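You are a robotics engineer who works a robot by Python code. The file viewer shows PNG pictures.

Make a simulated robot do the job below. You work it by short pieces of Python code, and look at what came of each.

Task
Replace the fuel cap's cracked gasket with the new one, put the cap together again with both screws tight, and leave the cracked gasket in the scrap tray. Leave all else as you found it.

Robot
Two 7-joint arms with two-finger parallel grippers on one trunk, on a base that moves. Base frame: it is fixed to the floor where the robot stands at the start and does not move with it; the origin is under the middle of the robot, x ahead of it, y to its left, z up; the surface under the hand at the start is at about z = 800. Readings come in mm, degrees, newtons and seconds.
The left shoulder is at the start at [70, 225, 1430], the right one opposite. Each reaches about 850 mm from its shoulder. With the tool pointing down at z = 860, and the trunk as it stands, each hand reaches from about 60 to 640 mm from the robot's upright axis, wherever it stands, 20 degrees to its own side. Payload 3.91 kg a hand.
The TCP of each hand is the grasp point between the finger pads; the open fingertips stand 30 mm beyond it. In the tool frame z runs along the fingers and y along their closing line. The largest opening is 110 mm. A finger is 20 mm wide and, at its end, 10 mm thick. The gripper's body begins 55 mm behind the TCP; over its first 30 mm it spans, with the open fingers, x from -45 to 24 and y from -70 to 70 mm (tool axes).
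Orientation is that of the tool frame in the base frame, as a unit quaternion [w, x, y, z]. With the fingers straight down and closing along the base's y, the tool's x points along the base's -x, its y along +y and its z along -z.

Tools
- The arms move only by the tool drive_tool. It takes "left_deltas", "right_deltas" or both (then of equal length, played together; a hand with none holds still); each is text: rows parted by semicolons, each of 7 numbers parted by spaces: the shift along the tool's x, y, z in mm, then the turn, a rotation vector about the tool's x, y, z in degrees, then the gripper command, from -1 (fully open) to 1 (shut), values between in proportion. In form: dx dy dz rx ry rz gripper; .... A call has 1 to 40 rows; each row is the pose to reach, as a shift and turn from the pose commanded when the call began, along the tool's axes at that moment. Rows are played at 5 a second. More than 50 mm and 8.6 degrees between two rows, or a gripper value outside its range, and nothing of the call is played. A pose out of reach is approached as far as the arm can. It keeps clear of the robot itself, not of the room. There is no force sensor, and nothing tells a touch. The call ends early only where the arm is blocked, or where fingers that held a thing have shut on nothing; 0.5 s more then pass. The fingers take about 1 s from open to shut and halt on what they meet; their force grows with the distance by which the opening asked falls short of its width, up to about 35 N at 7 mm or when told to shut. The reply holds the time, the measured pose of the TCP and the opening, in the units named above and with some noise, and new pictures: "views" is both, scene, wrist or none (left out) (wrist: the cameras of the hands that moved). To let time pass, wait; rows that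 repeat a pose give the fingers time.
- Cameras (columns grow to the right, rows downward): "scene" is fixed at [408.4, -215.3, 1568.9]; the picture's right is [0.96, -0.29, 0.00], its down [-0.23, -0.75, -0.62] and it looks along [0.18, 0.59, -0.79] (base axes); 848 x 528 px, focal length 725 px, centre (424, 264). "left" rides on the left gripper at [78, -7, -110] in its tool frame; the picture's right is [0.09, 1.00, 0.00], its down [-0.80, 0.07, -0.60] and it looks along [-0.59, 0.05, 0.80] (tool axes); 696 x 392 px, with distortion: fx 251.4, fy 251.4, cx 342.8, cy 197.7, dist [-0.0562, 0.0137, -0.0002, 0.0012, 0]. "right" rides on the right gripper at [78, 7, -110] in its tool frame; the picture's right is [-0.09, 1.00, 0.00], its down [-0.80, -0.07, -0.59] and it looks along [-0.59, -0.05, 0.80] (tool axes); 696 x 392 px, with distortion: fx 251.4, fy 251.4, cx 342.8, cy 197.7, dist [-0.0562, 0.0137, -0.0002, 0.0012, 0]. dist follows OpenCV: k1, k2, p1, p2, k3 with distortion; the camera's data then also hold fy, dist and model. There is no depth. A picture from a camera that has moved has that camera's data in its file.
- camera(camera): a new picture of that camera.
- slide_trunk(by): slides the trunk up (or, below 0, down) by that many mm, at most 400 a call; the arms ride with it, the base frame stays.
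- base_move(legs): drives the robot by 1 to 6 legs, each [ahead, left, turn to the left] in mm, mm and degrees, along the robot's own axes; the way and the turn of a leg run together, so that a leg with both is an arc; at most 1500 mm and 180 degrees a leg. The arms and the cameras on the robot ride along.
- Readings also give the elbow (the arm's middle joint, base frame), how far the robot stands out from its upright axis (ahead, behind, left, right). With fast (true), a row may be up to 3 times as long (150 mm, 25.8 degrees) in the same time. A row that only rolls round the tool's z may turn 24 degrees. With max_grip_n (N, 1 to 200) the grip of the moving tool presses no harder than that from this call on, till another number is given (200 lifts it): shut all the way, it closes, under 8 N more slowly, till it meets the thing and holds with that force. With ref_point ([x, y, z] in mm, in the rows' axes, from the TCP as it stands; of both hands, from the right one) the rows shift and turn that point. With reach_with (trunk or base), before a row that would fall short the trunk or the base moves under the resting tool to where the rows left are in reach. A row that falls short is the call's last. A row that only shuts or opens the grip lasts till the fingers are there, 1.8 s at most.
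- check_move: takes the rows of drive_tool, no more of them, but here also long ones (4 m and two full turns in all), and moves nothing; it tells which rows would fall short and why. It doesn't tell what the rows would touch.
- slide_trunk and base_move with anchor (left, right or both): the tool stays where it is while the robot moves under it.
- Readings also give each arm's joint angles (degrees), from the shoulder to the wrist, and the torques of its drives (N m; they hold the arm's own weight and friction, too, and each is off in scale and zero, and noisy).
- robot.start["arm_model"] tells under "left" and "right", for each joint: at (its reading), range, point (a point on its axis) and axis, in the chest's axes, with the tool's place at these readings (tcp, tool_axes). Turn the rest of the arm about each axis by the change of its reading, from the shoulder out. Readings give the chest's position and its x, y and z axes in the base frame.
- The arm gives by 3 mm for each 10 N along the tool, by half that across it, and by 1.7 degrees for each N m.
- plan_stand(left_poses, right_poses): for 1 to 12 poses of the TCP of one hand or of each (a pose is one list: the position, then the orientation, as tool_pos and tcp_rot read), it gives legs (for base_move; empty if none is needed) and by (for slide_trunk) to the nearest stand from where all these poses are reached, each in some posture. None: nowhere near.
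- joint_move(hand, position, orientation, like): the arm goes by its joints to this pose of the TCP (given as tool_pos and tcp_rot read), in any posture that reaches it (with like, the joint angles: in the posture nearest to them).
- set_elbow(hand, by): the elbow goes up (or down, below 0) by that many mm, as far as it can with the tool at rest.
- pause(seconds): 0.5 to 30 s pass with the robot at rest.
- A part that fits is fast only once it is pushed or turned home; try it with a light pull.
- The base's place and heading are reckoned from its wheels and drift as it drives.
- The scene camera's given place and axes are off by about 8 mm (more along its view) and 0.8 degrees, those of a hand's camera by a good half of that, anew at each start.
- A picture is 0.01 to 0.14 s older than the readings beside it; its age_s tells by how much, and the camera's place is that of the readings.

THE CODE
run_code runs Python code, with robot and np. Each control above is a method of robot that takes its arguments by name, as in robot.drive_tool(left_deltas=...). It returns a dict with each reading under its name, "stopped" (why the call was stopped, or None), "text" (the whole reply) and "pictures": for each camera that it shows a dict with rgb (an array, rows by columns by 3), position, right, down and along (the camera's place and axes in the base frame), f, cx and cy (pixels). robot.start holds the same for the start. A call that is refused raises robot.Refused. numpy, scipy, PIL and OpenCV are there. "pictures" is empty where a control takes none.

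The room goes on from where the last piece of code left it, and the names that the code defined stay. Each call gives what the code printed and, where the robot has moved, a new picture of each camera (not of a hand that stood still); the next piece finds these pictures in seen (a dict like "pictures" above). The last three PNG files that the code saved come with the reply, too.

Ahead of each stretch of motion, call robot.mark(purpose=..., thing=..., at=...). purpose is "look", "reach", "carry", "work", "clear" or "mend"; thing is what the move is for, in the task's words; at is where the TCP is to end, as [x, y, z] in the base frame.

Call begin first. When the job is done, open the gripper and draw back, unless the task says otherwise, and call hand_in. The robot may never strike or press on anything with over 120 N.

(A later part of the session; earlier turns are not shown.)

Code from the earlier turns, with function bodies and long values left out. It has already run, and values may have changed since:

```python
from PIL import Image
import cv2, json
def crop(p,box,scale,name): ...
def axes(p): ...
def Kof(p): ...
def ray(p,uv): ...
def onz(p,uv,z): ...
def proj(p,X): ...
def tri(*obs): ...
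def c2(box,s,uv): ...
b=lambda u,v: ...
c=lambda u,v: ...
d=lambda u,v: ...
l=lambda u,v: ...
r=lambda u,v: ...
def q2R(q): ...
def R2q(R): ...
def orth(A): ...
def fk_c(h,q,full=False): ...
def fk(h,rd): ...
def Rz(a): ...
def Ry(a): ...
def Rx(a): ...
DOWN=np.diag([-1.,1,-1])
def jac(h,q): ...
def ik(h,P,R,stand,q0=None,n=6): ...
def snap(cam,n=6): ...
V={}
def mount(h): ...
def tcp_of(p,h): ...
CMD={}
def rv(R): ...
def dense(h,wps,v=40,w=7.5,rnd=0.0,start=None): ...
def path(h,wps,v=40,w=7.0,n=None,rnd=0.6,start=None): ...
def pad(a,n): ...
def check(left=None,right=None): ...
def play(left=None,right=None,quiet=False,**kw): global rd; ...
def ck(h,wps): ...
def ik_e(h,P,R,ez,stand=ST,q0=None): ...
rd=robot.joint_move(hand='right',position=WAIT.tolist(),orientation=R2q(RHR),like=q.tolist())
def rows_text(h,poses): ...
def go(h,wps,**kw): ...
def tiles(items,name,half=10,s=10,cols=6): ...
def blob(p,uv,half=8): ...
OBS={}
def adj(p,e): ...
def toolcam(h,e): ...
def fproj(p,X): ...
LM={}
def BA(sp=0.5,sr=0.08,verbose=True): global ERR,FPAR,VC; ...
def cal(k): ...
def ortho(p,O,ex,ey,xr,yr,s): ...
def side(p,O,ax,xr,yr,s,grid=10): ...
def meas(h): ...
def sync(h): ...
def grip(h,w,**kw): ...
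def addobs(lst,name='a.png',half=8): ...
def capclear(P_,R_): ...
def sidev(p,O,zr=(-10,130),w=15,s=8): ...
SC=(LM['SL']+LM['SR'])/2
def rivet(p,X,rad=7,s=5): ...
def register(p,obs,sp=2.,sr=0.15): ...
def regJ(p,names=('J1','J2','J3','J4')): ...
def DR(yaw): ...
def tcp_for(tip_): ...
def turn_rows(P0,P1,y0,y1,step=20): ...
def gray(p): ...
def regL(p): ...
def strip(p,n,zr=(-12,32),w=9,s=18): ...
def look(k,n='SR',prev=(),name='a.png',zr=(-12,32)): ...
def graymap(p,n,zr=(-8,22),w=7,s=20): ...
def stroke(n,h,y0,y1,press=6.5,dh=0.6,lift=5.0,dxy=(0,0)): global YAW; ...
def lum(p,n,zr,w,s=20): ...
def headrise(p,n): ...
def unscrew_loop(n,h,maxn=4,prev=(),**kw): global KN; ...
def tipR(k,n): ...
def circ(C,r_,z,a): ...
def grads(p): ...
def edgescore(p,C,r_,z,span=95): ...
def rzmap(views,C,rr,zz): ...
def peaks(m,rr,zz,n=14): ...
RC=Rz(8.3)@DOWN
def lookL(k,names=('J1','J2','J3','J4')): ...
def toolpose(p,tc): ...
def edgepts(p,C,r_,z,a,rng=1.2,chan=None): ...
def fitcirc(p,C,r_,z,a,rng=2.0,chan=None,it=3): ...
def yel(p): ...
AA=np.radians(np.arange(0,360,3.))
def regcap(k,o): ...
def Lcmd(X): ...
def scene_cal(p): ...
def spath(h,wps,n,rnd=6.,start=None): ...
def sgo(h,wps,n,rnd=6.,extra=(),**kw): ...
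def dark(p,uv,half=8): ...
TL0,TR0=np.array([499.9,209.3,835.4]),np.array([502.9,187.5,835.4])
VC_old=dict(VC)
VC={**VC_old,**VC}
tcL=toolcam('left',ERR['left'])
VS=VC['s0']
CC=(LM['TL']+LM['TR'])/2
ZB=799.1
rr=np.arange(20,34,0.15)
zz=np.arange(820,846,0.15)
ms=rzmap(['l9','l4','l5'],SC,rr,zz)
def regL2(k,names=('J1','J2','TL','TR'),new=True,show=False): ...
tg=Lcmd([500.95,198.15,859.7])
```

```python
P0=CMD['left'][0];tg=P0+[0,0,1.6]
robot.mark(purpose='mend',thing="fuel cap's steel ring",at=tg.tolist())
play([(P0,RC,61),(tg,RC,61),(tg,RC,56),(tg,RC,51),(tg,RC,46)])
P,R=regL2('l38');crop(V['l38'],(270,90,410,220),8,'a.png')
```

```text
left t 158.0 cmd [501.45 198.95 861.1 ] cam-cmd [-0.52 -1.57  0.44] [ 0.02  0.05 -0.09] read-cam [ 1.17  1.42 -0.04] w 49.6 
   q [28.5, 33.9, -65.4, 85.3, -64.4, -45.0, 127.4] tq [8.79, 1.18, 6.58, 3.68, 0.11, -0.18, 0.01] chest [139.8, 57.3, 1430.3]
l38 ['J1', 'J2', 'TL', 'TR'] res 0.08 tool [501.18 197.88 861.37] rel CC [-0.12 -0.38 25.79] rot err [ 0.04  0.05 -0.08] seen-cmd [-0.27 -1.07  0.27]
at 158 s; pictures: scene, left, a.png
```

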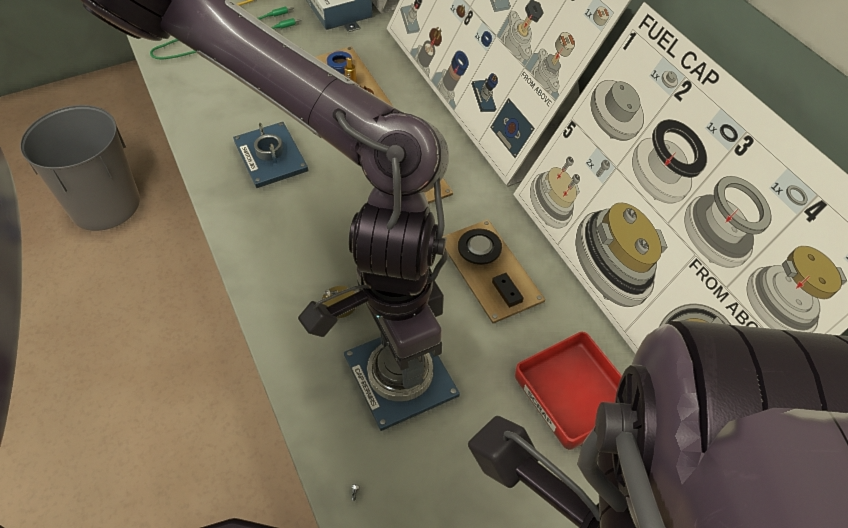

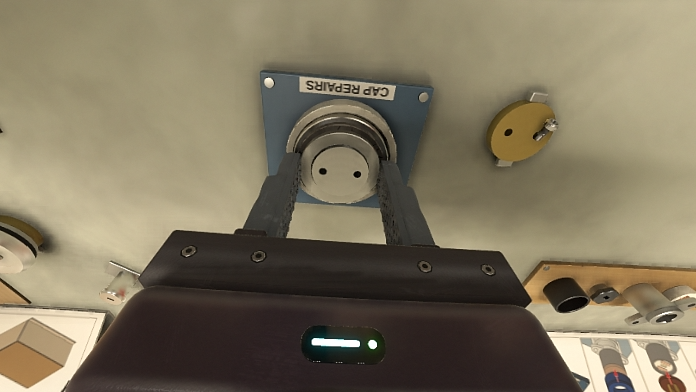

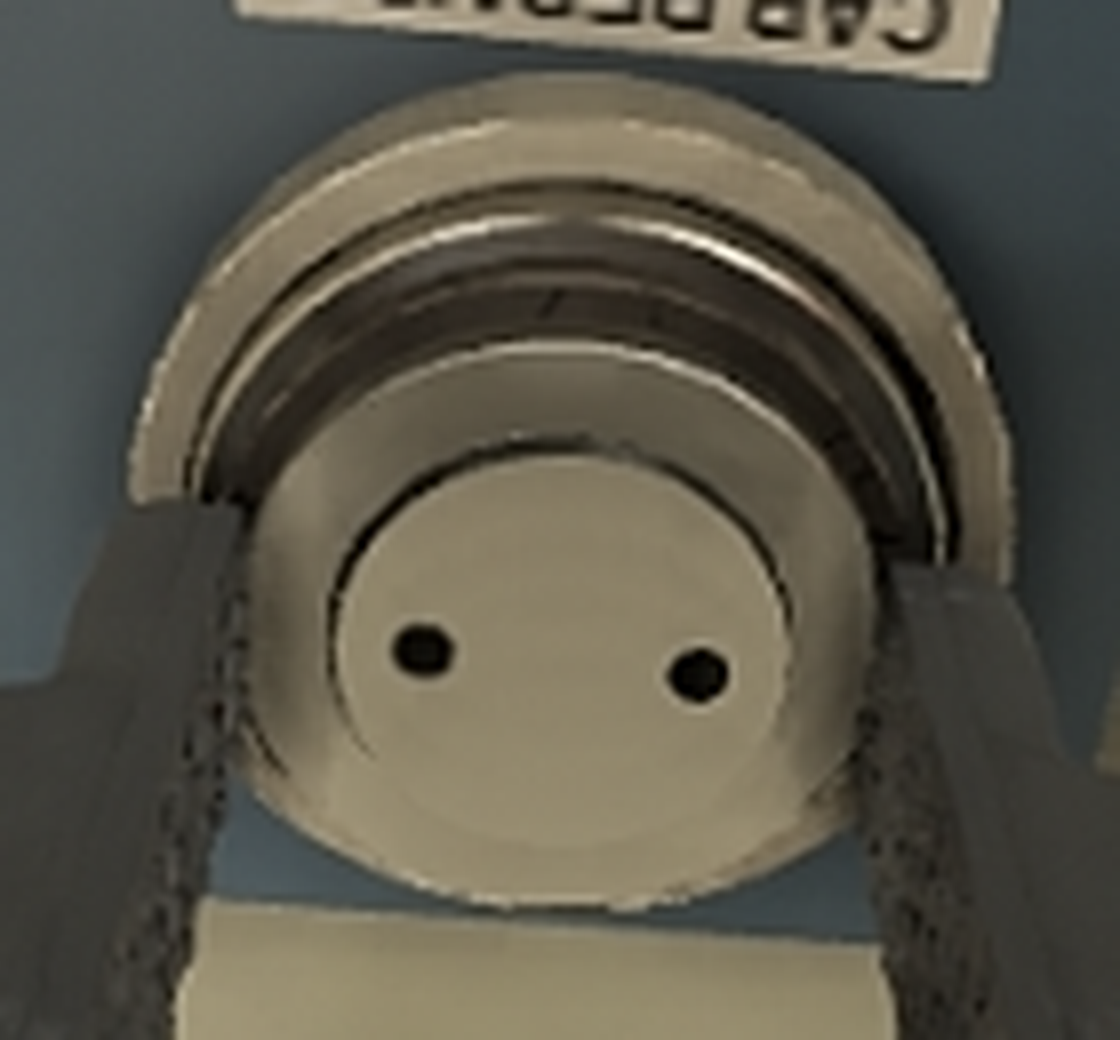

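```python
RING_CMD=CMD['left'][0].copy(); RING_SEEN=P.copy()
RING_AT=np.array([535,332,ZB+32.5])
robot.mark(purpose='carry',thing="fuel cap's steel ring",at=RING_AT.tolist())
sgo('left',[(CMD['left'][0]+[0,0,16],RC,46)],5)
P,R=regL2('l39',names=('J1','J2'));crop(V['l39'],(270,90,410,220),8,'a.png')
```

```text
left t 159.3 cmd [501.45 198.95 877.1 ] cam-cmd [-0.17 -1.95 -0.22] [ 0.03  0.02 -0.07] read-cam [-0.38  2.4  -0.28] w 49.6 
   q [28.8, 34.7, -64.0, 88.2, -68.0, -45.5, 130.4] tq [9.24, 1.53, 7.52, 3.98, -0.03, -0.07, 0.0] chest [139.8, 57.4, 1430.3]
l39 ['J1', 'J2'] res 0.02 tool [501.09 197.76 876.87] rel CC [-0.22 -0.5  41.29] rot err [ 0.05  0.03 -0.06] seen-cmd [-0.36 -1.19 -0.23]
at 159 s; pictures: scene, left, a.png
```

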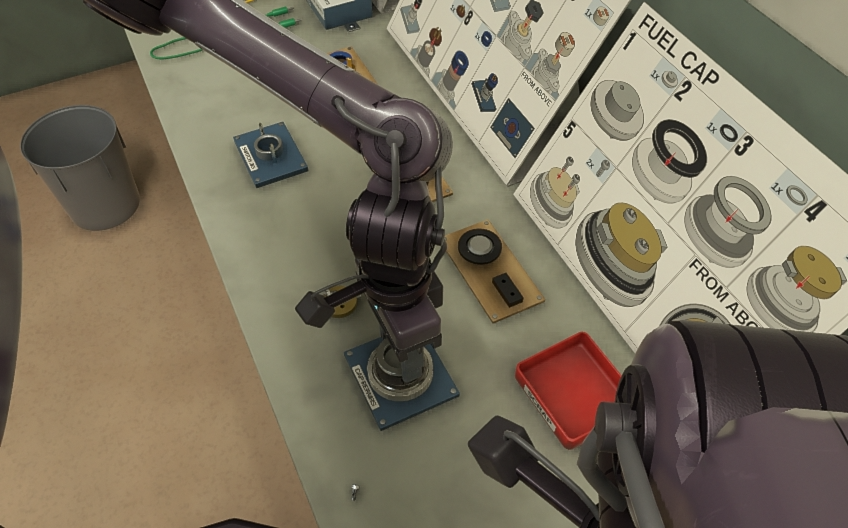

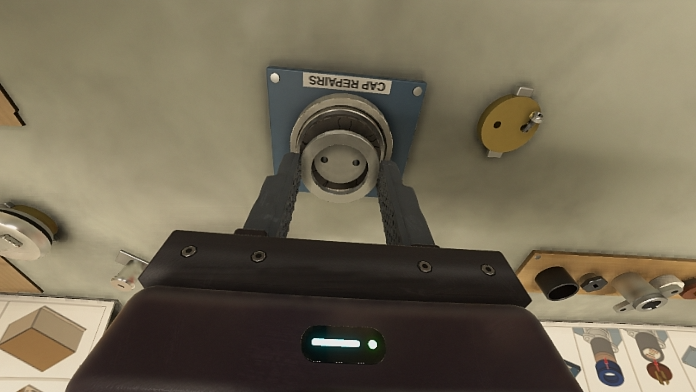

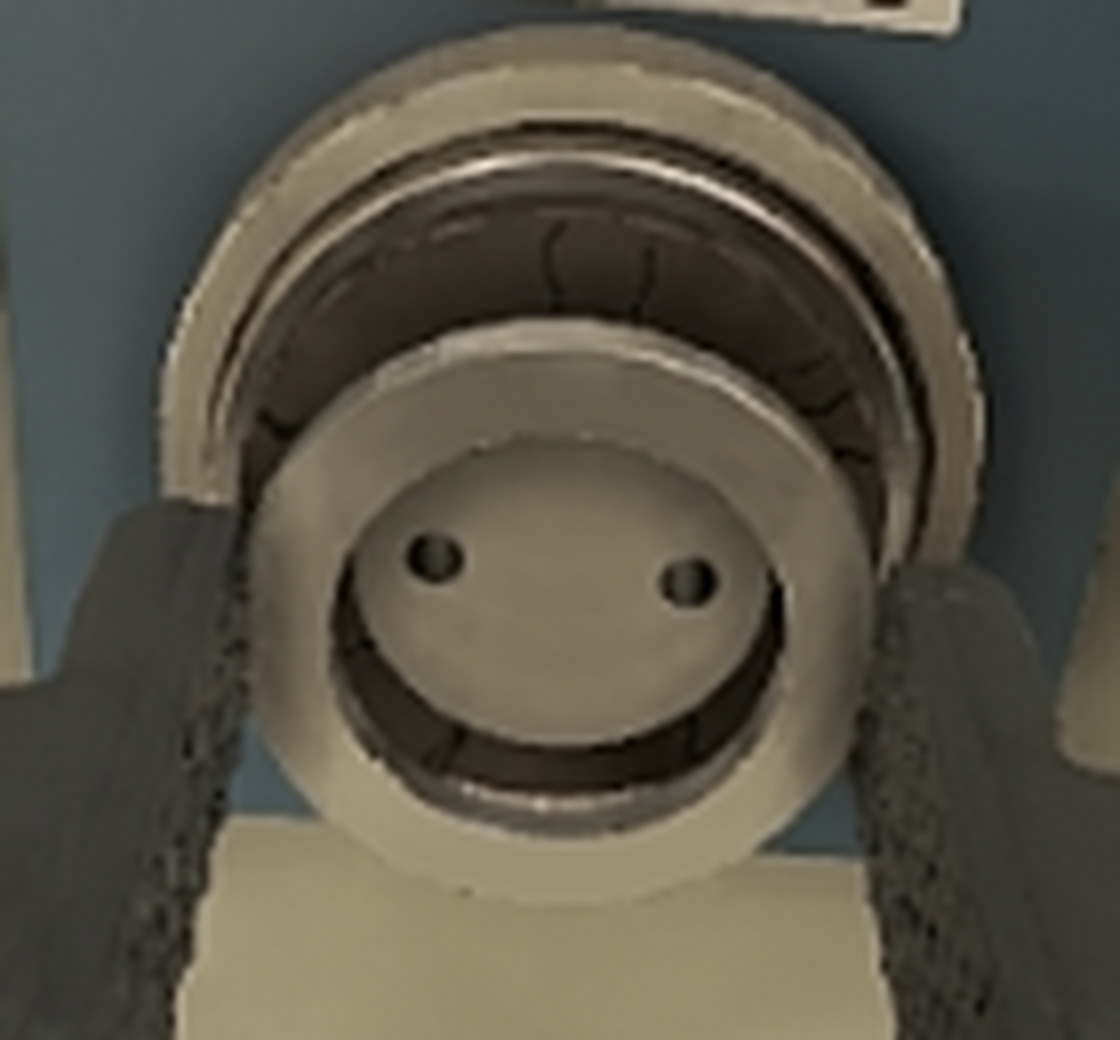

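```python
DL=np.array([-0.3,-1.05,0.0])
z0=CMD['left'][0][2]
sgo('left',[(np.r_[Lcmd(RING_AT)[:2]*0.65+CMD['left'][0][:2]*0.35,z0-2],RC,46),(Lcmd(RING_AT+[0,0,20]),RC,46),(Lcmd(RING_AT+[0,0,-0.4]),RC,46)],12,rnd=14)
P,R=regL2('l40',names=('J1','J2','J3','J4','TL','TR'))
robot.mark(purpose='clear',thing="fuel cap's steel ring",at=RING_AT.tolist())
play([(CMD['left'][0],RC,w) for w in(52,58,66)])
RING_PARK=CMD['left'][0].copy()
P,R=regL2('l41',names=('J1','J2','J3','J4','TL','TR'))
robot.mark(purpose='reach',thing="cracked gasket",at=[CC[0],CC[1],856])
sgo('left',[(CMD['left'][0]+[0,0,44],RC,68),(Lcmd([CC[0]+4,CC[1]+15,878]),RC,74),(Lcmd([CC[0]-0.2,CC[1],868]),RC,74)],11,rnd=12)
P,R=regL2('l42');crop(V['l42'],(270,90,410,220),8,'a.png')
print('gasket',fitcirc(VC['l42'],CC,28.5,828.7,AA,rng=1.0))
Image.fromarray(np.hstack([cv2.resize(V[k]['rgb'][115:215,285:395],None,fx=5,fy=5,interpolation=cv2.INTER_CUBIC) for k in('l40','l41')])).save('b.png')
```

```text
left t 161.9 cmd [535.3  333.05 831.2 ] cam-cmd [ 0.09 -2.12 -0.33] [-0.03  0.01 -0.04] read-cam [ 0.11  2.67 -0.57] w 49.6 
   q [28.5, 44.4, -63.3, 75.2, -55.3, -31.4, 108.5] tq [8.41, 3.62, 6.03, 2.43, 0.01, 0.34, 0.02] chest [139.9, 57.8, 1429.3]
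l40 ['J3', 'TL', 'TR'] res 0.2 tool [535.33 331.08 831.76] rel CC [ 34.03 132.81  -3.83] rot err [ 0.   -0.02 -0.04] seen-cmd [ 0.03 -1.97  0.56]
left t 163.5 cmd [535.3  333.05 831.2 ] cam-cmd [ 1.1  -1.38 -1.23] [-0.05  0.16 -0.05] read-cam [-0.6   1.33  0.03] w 65.3 
   q [28.7, 44.2, -63.4, 74.8, -55.5, -31.3, 108.3] tq [9.21, 4.39, 7.41, 2.88, 0.08, -0.05, -0.02] chest [139.9, 57.8, 1429.2]
l41 ['J3', 'J4', 'TL', 'TR'] res 0.22 tool [535.46 331.44 830.77] rel CC [ 34.15 133.18  -4.81] rot err [-0.04  0.13 -0.13] seen-cmd [ 0.16 -1.61 -0.43]
left t 166.2 cmd [501.41 199.31 868.  ] cam-cmd [-1.52 -1.04 -0.75] [-0.   -0.19 -0.05] read-cam [ 1.02  0.53 -0.55] w 73.3 
   q [28.5, 34.4, -64.9, 86.8, -65.4, -45.3, 128.5] tq [8.87, 1.28, 7.24, 4.33, -0.04, -0.11, 0.0] chest [139.7, 56.4, 1429.4]
l42 ['J1', 'J2', 'TL', 'TR'] res 0.08 tool [501.03 198.25 867.27] rel CC [-0.28 -0.01 31.69] rot err [ 0.   -0.22 -0.05] seen-cmd [-0.38 -1.06 -0.73]
gasket (array([500.89, 197.91]), np.float64(28.626447739250658), np.float64(0.10061715582663666), 111)
at 166 s; pictures: scene, left, a.png, b.png
```

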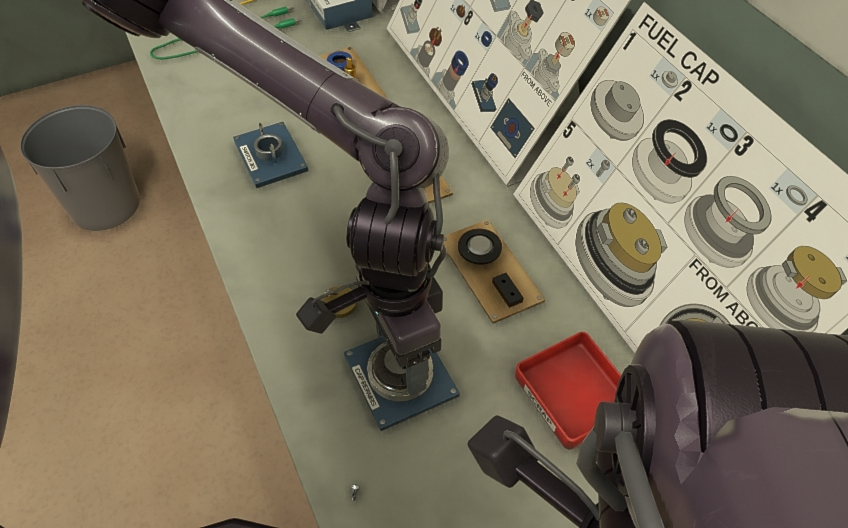

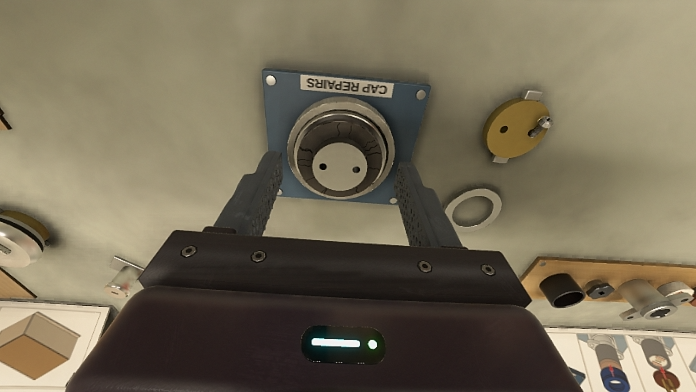

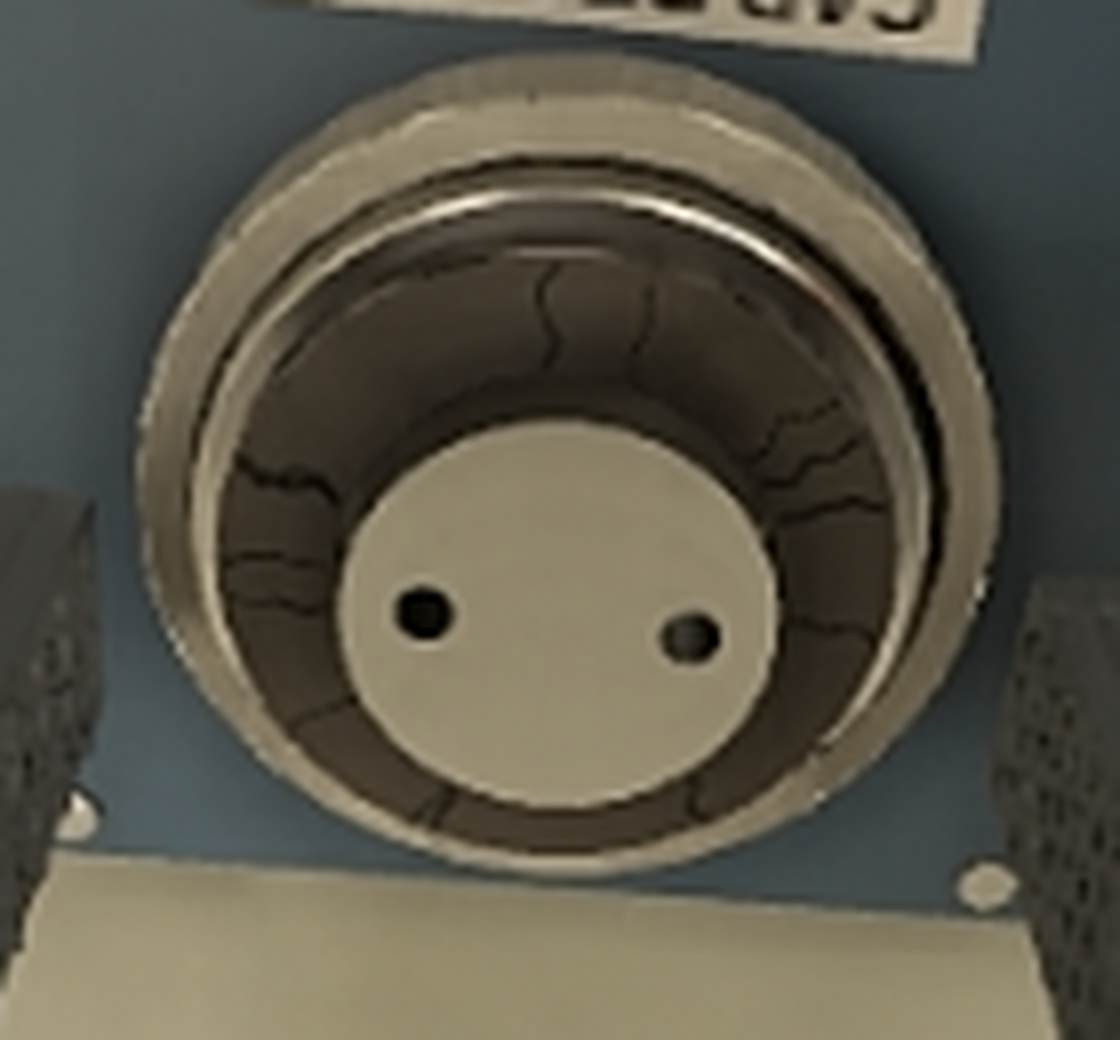

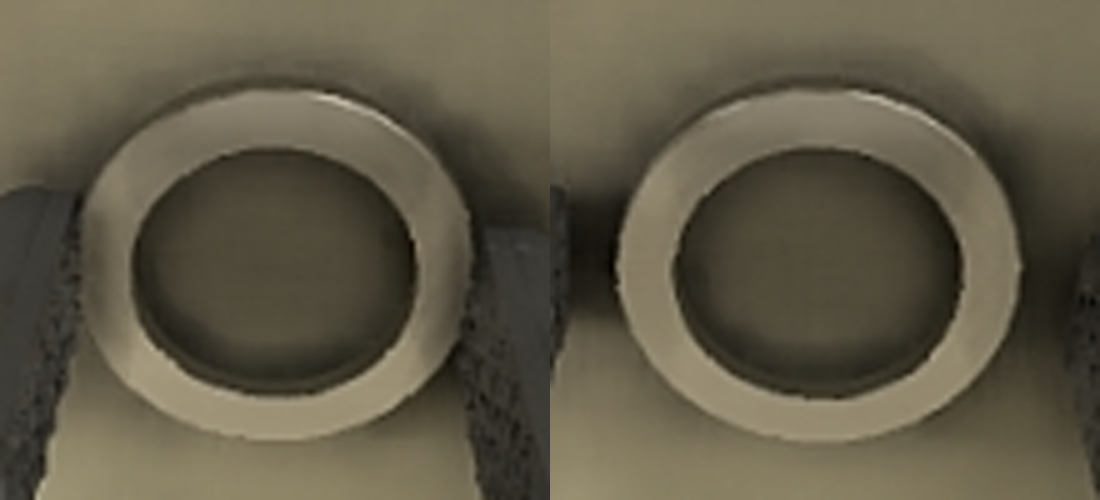

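```python
DL=np.array([-0.3,-1.05,-0.2])
tg=Lcmd([500.95,198.0,855.9])
sgo('left',[(tg,RC,70)],4,extra=(65,60,56,50))
P,R=regL2('l43'); GASK_SEEN=P.copy(); GASK_CMD=tg.copy()
assert 52<rd['left_width']<58.5
robot.mark(purpose='carry',thing="cracked gasket",at=[690,118,840])
sgo('left',[(tg+[0,0,22],RC,50)],6)
P,R=regL2('l44',names=('J1','J2'))
Image.fromarray(np.hstack([cv2.resize(V[k]['rgb'][90:215,275:405],None,fx=5,fy=5,interpolation=cv2.INTER_CUBIC) for k in('l43','l44')])).save('a.png')
crop(V['s0'],(505,320,650,455),7,'b.png');crop(V['l2'],(115,160,245,250),8,'c.png')
```

```text
left t 169.0 cmd [501.25 199.05 856.1 ] cam-cmd [ 1.2  -1.52 -0.02] [ 0.07  0.26 -0.12] read-cam [0.35 1.07 0.42] w 55.1 
   q [28.4, 33.4, -65.5, 84.2, -63.6, -44.9, 126.4] tq [9.04, 1.19, 7.01, 4.22, 0.24, 0.01, -0.05] chest [139.7, 56.4, 1429.4]
l43 ['J1', 'J2', 'TL', 'TR'] res 0.11 tool [501.86 197.55 856.12] rel CC [ 0.55 -0.72 20.54] rot err [ 0.07  0.27 -0.12] seen-cmd [ 0.61 -1.5   0.02]
left t 170.7 cmd [501.25 199.05 878.1 ] cam-cmd [ 1.18 -2.06  0.22] [ 0.03  0.22 -0.16] read-cam [ 0.47  1.91 -0.12] w 55.4 
   q [29.7, 34.6, -64.8, 88.0, -68.5, -44.9, 131.2] tq [9.23, 1.28, 7.13, 3.8, 0.1, 0.03, -0.05] chest [139.7, 56.3, 1429.7]
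l44 ['J1', 'J2'] res 0.02 tool [502.05 197.95 878.31] rel CC [ 0.75 -0.32 42.73] rot err [ 0.06  0.23 -0.15] seen-cmd [ 0.8  -1.1   0.21]
at 171 s; pictures: scene, left, a.png, b.png, c.png
```

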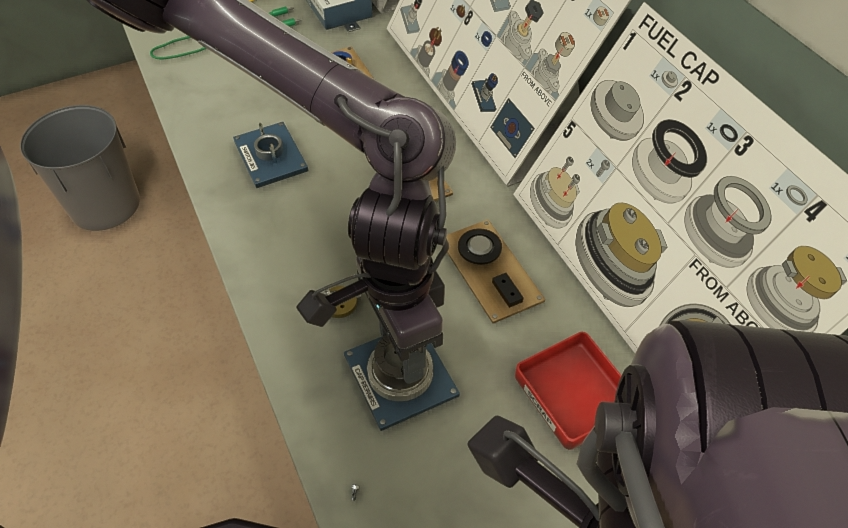

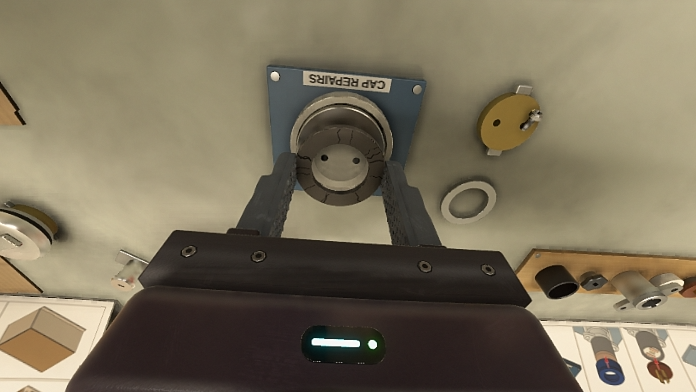

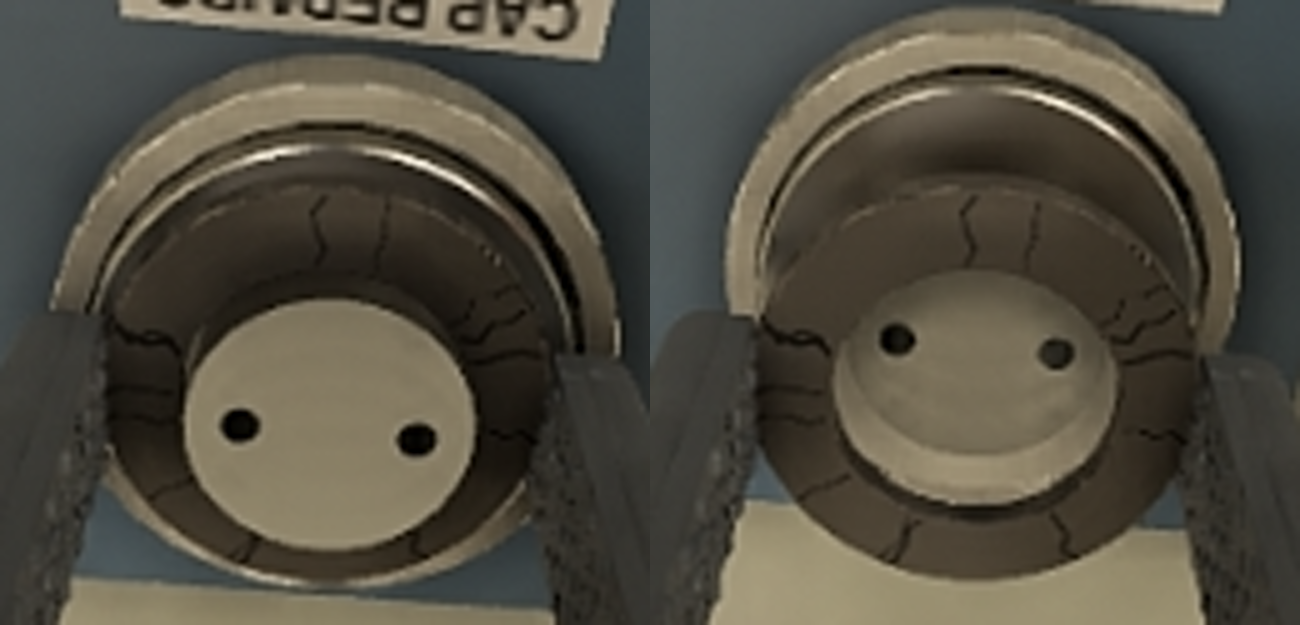

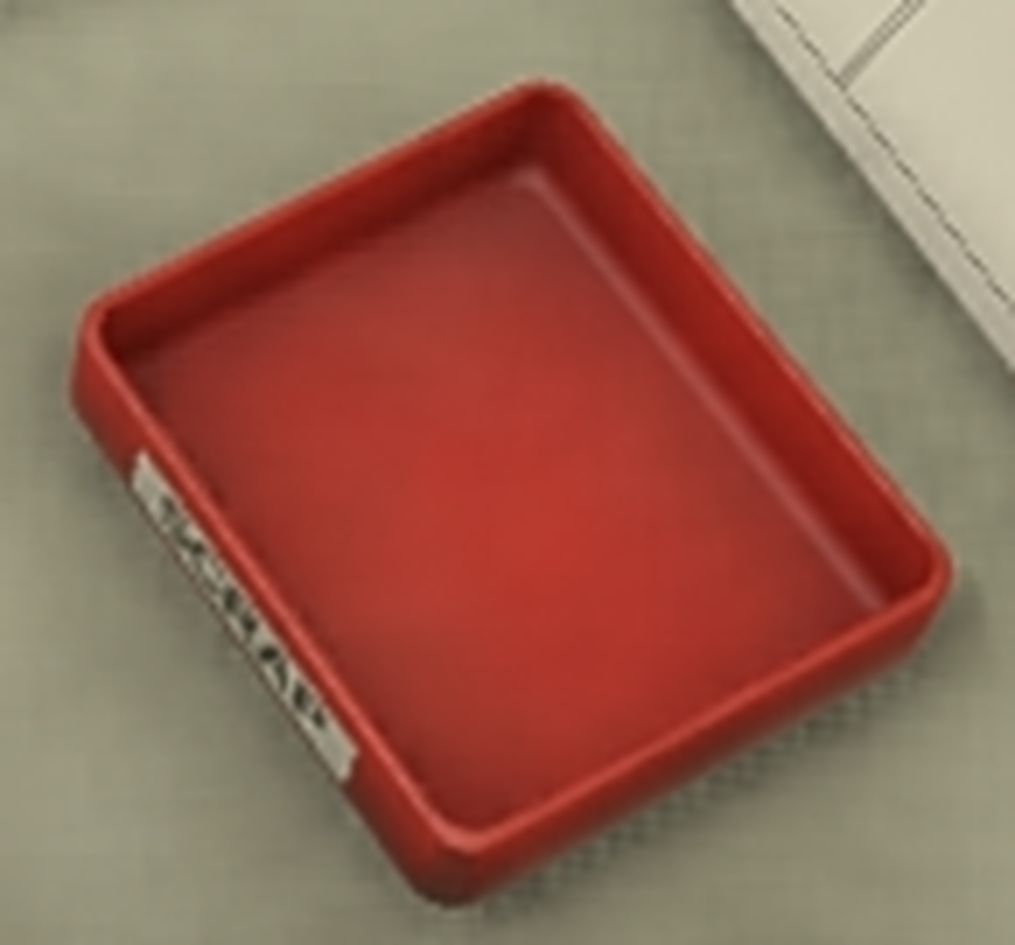

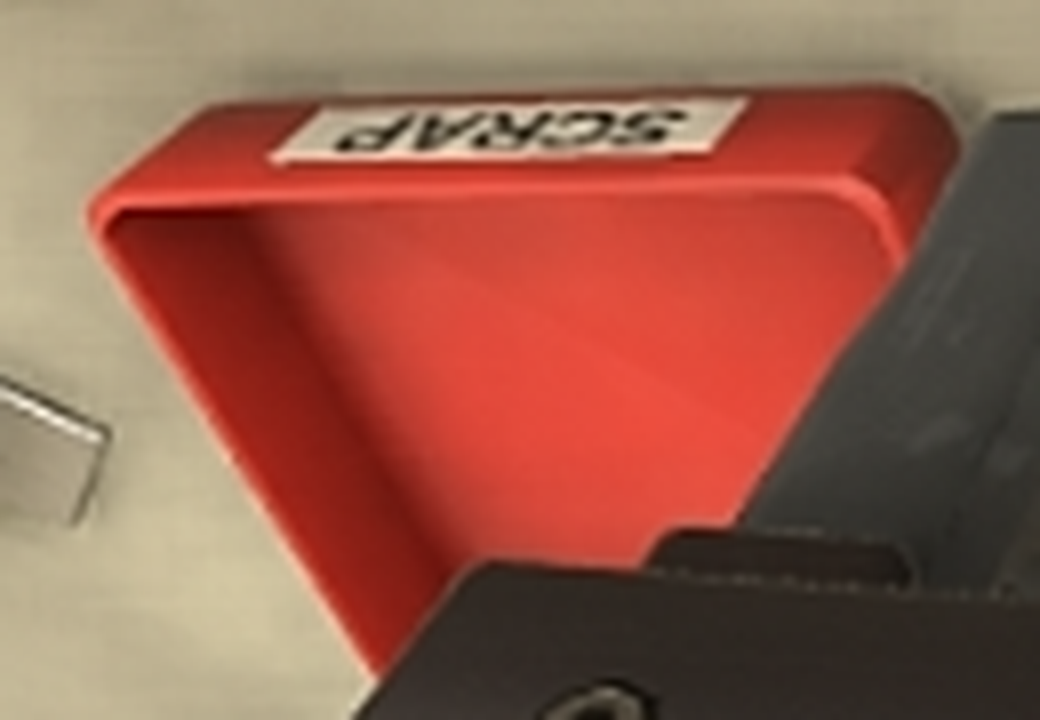

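```python
ts=lambda u,v:(VS,c2((505,320),7,(u,v)));tl=lambda u,v:(VC['l2'],c2((115,160),8,(u,v)))
a1=tri(ts(92,318),tl(868,196));a2=tri(ts(462,843),tl(102,212));print(a1,a2)
zr=(a1[0][2]+a2[0][2])/2
cs=np.array([onz(VS,ts(*uv)[1],zr) for uv in[(92,318),(548,85),(943,572),(462,843)]]);TC=cs.mean(0);print(cs,TC,np.linalg.norm(cs-np.roll(cs,1,0),axis=1))
TY=np.degrees(np.arctan2(*((cs[1]-cs[0])+(cs[2]-cs[3]))[:2][::-1]));print(TY)
for uv in[(300,212),(700,722),(250,545),(740,335)]: print(Rz(-TY)@(onz(VS,ts(*uv)[1],zr)-TC))
NG=onz(VS,c2((420,200),7,(420,322)),822);print(NG)
for z in(815,820,825): print(z,[(k,)+tuple(np.round(np.r_[x[0],x[1],x[2]],1).tolist()) for k in('s0','l0','l4','r12') for x in [fitcirc(VC[k],onz(VS,c2((420,200),7,(420,322)),z),28.5,z,AA,rng=3)]])
Image.fromarray(np.hstack([np.rot90(side(VC[k],[NG[0],NG[1],800],[0,0,1],(-30,70),(-35,35),6,grid=5)) for k in('s0','l4','l5')])).save('a.png')
```

```text
(array([629.12, 156.25, 824.25]), array([0.17, 0.17])) (array([648.74,  54.78, 824.19]), array([0.35, 0.35]))
[[629.29 156.37 824.22]
 [719.26 174.43 824.22]
 [739.53  73.03 824.22]
 [648.39  54.61 824.22]] [684.12 114.61 824.22] [103.54  91.76 103.4   92.99]
11.38888292705682
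[-4.4  51.69  0.  ]
[ -3.02 -53.49   0.  ]
[-46.39   5.37   0.  ]
[44.66 -2.25  0.  ]
[649.67 336.16 822.  ]
815 [('s0', 652.3, 342.1, 28.7, 0.1), ('l0', 652.3, 341.6, 30.0, 0.3), ('l4', 653.7, 344.9, 29.1, 0.3), ('r12', 651.8, 341.8, 29.2, 0.3)]
820 [('s0', 650.6, 338.4, 28.5, 0.1), ('l0', 649.1, 341.8, 28.7, 0.2), ('l4', 647.8, 334.2, 28.1, 0.2), ('r12', 648.4, 339.9, 28.8, 0.3)]
825 [('s0', 648.9, 334.6, 28.4, 0.1), ('l0', 647.3, 334.4, 27.8, 0.3), ('l4', 647.7, 333.6, 26.3, 0.4), ('r12', 646.7, 337.1, 27.9, 0.4)]
at 171 s; pictures: a.png
```

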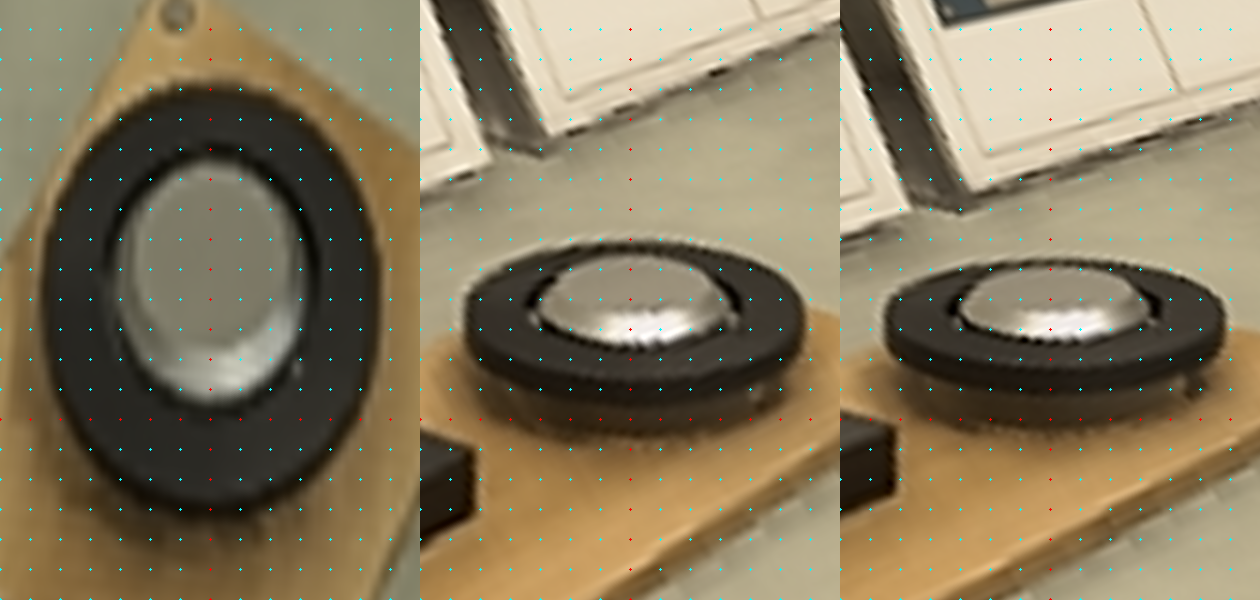

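```python
RT=Rz(11)@DOWN; tg=Lcmd([681,114,834.6])
p=spath('left',[(np.r_[tg[:2],872],RT,50),(tg,RT,50)],13,rnd=14)
c_=check(p);print(c_)
if c_.startswith('every'):
    play(p); V['l45']=snap('left',4); crop(V['l45'],(230,70,450,240),5,'a.png')
```

```text
every row is in reach
left t 173.5 cmd [681.3  115.05 834.8 ] cam-cmd [ 2.   -3.44  0.56] [ 0.05  0.12 -0.14] read-cam [1.3  1.69 0.04] w 55.4 
   q [50.9, -10.6, -42.7, 4.1, -37.6, -43.7, 75.3] tq [12.74, -2.52, 1.46, 3.46, 0.37, -0.25, -0.07] chest [139.4, 57.0, 1429.5]
at 174 s; pictures: scene, left, a.png
```

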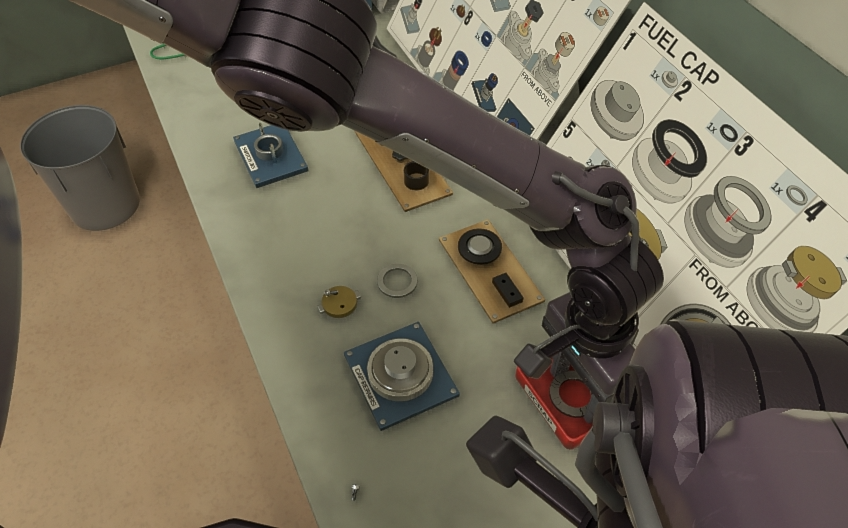

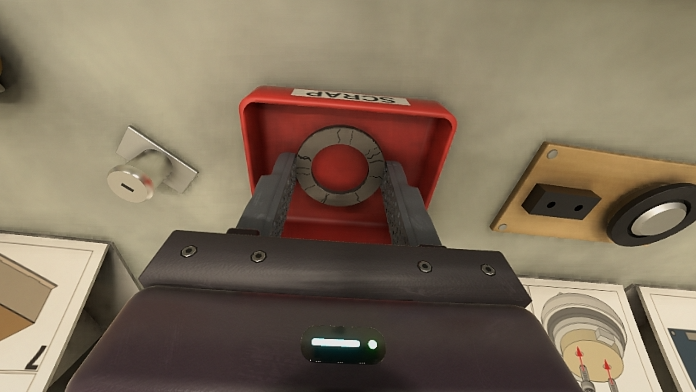

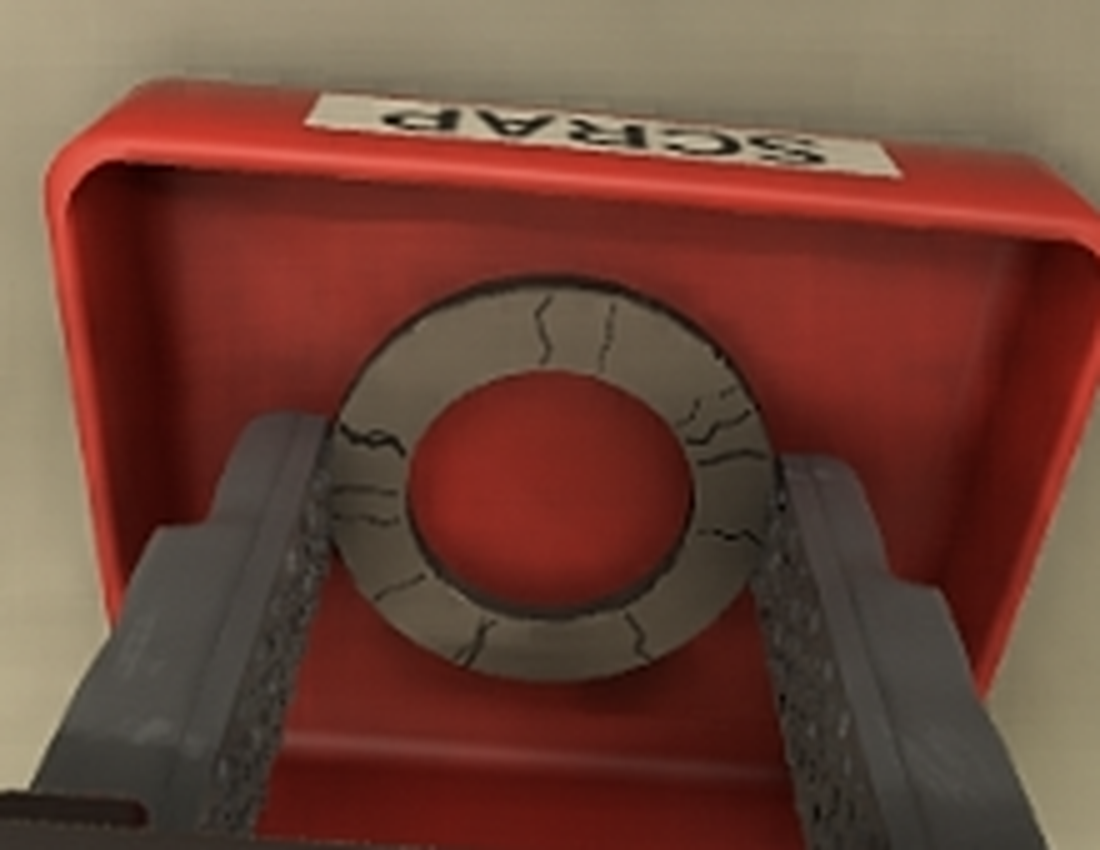

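```python
P0=CMD['left'][0].copy()
robot.mark(purpose='clear',thing="cracked gasket",at=P0.tolist())
play([(P0,RT,58),(P0,RT,64)])
robot.mark(purpose='reach',thing="new gasket",at=[651,340,845])
DL=np.array([1.0,-1.8,0.0])
sgo('left',[(P0+[-3,2,46],RT,64),(Lcmd([654,322,878]),RC,76),(Lcmd([651,340,860]),RC,76)],13,rnd=12)
V['l46']=snap('left',4);crop(V['l46'],(150,70,450,240),4,'a.png')
p=cal('l46');tiles([(V['l46'],proj(p,LM[n]),n) for n in('B1','B2','B3','B4','K1','K2')],'b.png',half=10,s=10)
```

```text
left t 174.3 cmd [681.3  115.05 834.8 ] cam-cmd [ 3.23 -4.75 -1.02] [ 0.09  0.11 -0.2 ] read-cam [0.37 3.1  0.62] w 64.4 
   q [50.8, -10.6, -42.0, 4.2, -37.1, -44.1, 74.5] tq [13.19, -2.66, 1.13, 3.94, 0.0, 0.24, 0.01] chest [140.0, 56.6, 1430.8]
left t 177.2 cmd [650.  341.8 860. ] cam-cmd [ 0.31 -1.29 -0.14] [-0.15  0.07 -0.11] read-cam [ 0.99  1.09 -0.56] w 76.4 
   q [36.8, 28.3, -44.1, 48.0, -63.1, -39.3, 88.9] tq [12.38, 3.49, 5.97, 3.87, 0.14, -0.13, 0.0] chest [140.4, 59.6, 1429.3]
at 177 s; pictures: scene, left, a.png, b.png
```

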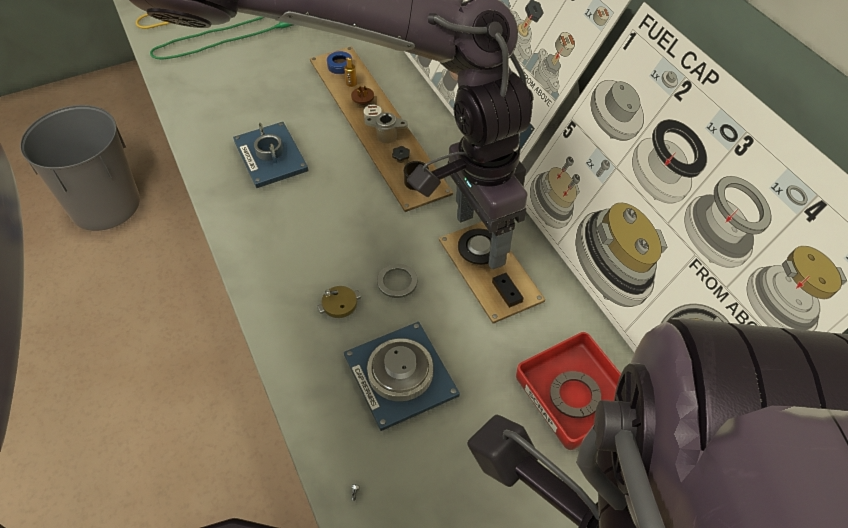

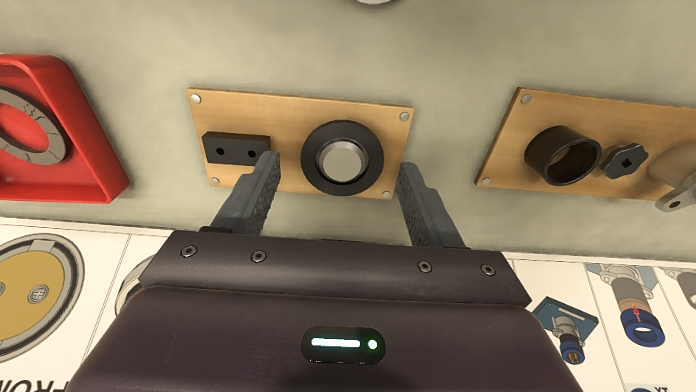

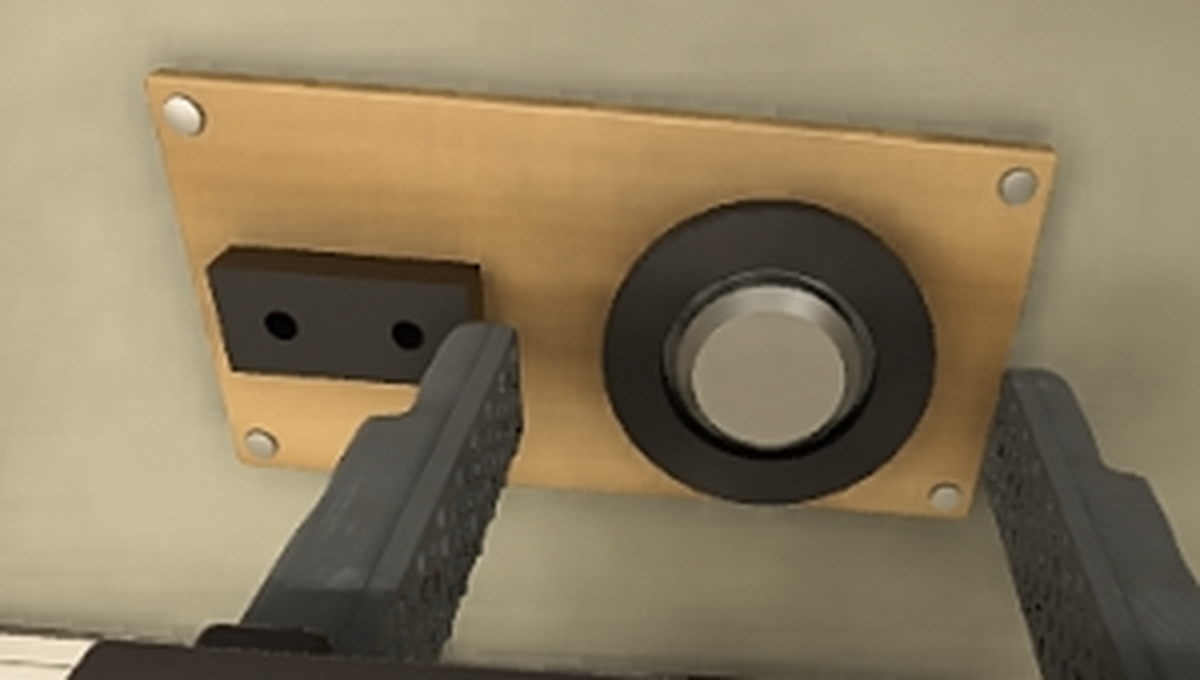

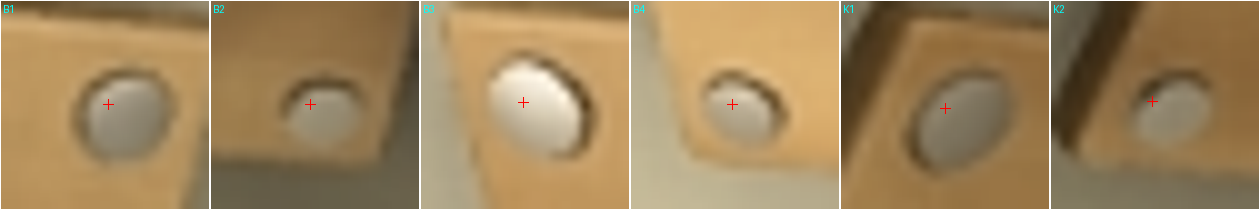

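```python
o=[(LM[n],proj(p,LM[n])+d_) for n,d_ in zip(('B1','B2','B3','B4','K1','K2'),[(1.9,1.4),(1.4,1.1),(1.2,.5),(.8,.8),(2,1.5),(2.2,1.3)])]
q,e,res=register(p,o,1.2,0.12);VC['l46']=q;P,R=toolpose(q,tcL);print(e,res,P,P-CMD['left'][0],rv(R@RC.T))
far=np.radians(np.arange(-100,116,2.));fs=np.radians(np.arange(-30,165,2.))
for z in(816,817,818,819):
    print(z,fitcirc(q,[651,340],28.5,z,far),fitcirc(VS,[651,340],28.5,z,fs)[:2])
# same measure on the old gasket in the hand, in tool coordinates
def toolview(k):
    t=dict(tcL);t.pop('g',None);t['f32']=V[k]['f32'];t['rgb']=V[k]['rgb'];return t
print('old gasket in hand',fitcirc(toolview('l45'),[0,0],28.5,27.4,np.radians(np.arange(95,266,2.))),fitcirc(toolview('l45'),[0.5,0],18.5,27.4,np.radians(np.arange(-90,90,2.)),rng=1.2))
```

```text
[-1.06 -0.73  0.57  0.05  0.01 -0.11] 0.5387465138690573 [650.21 339.42 858.91] [ 0.21 -2.38 -1.09] [-0.21  0.1  -0.01]
816 (array([651.78, 341.22]), np.float64(28.80660639618866), np.float64(0.08813761365747474), 108) (array([651.97, 341.46]), np.float64(28.61053362714455))
817 (array([651.28, 341.1 ]), np.float64(28.6177124697805), np.float64(0.09886618343816167), 108) (array([651.65, 340.72]), np.float64(28.563510121834984))
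818 (array([650.76, 341.  ]), np.float64(28.420921196038343), np.float64(0.08136500676539704), 108) (array([651.33, 339.98]), np.float64(28.511859133600655))
819 (array([650.25, 340.87]), np.float64(28.224285927984294), np.float64(0.08364969270570377), 108) (array([650.98, 339.18]), np.float64(28.49489468627597))
old gasket in hand (array([-0.16,  0.15]), np.float64(28.3503943688315), np.float64(0.09692949413107854), 83) (array([0.19, 0.16]), np.float64(18.442671550338513), np.float64(0.08435795095612875), 88)
at 177 s; pictures: none, as the robot has not moved
```

```python
tg=CMD['left'][0]+[1.0,1.6,-14.6]
sgo('left',[(tg,RC,68)],5,extra=(64,60,56,50))
assert 53<rd['left_width']<58
robot.mark(purpose='carry',thing="new gasket",at=[CC[0],CC[1],856])
DL=np.array([0.1,-1.15,0.0])
sgo('left',[(tg+[0,0,34],RC,50),(Lcmd([CC[0]+6,CC[1]+6,882]),RC,50),(Lcmd([CC[0],CC[1],873]),RC,50)],14,rnd=10)
P,R=regL2('l47',names=('J1','J2'));crop(V['l47'],(270,90,410,220),8,'a.png')
```

```text
left t 180.7 cmd [651.  343.4 845.4] cam-cmd [-0.53 -2.05 -0.64] [-0.07  0.09 -0.13] read-cam [ 2.53  1.95 -0.46] w 55.2 
   q [37.3, 26.7, -45.1, 43.6, -59.9, -37.9, 85.4] tq [12.58, 2.55, 5.41, 3.21, 0.08, 0.0, -0.03] chest [140.2, 59.5, 1429.3]
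left t 184.3 cmd [501.21 199.41 873.  ] cam-cmd [-0.64 -1.81 -0.11] [-0.28  0.09 -0.14] read-cam [ 1.73  1.99 -0.49] w 55.2 
   q [16.9, 29.6, -46.4, 86.7, -70.2, -55.1, 119.4] tq [8.16, 1.54, 5.96, 4.72, 0.07, -0.03, -0.03] chest [140.3, 57.9, 1430.4]
l47 ['J1', 'J2'] res 0.02 tool [501.33 198.37 872.93] rel CC [ 0.03  0.11 37.35] rot err [-0.26  0.07 -0.14] seen-cmd [ 0.13 -1.04 -0.07]
at 184 s; pictures: scene, left, a.png
```

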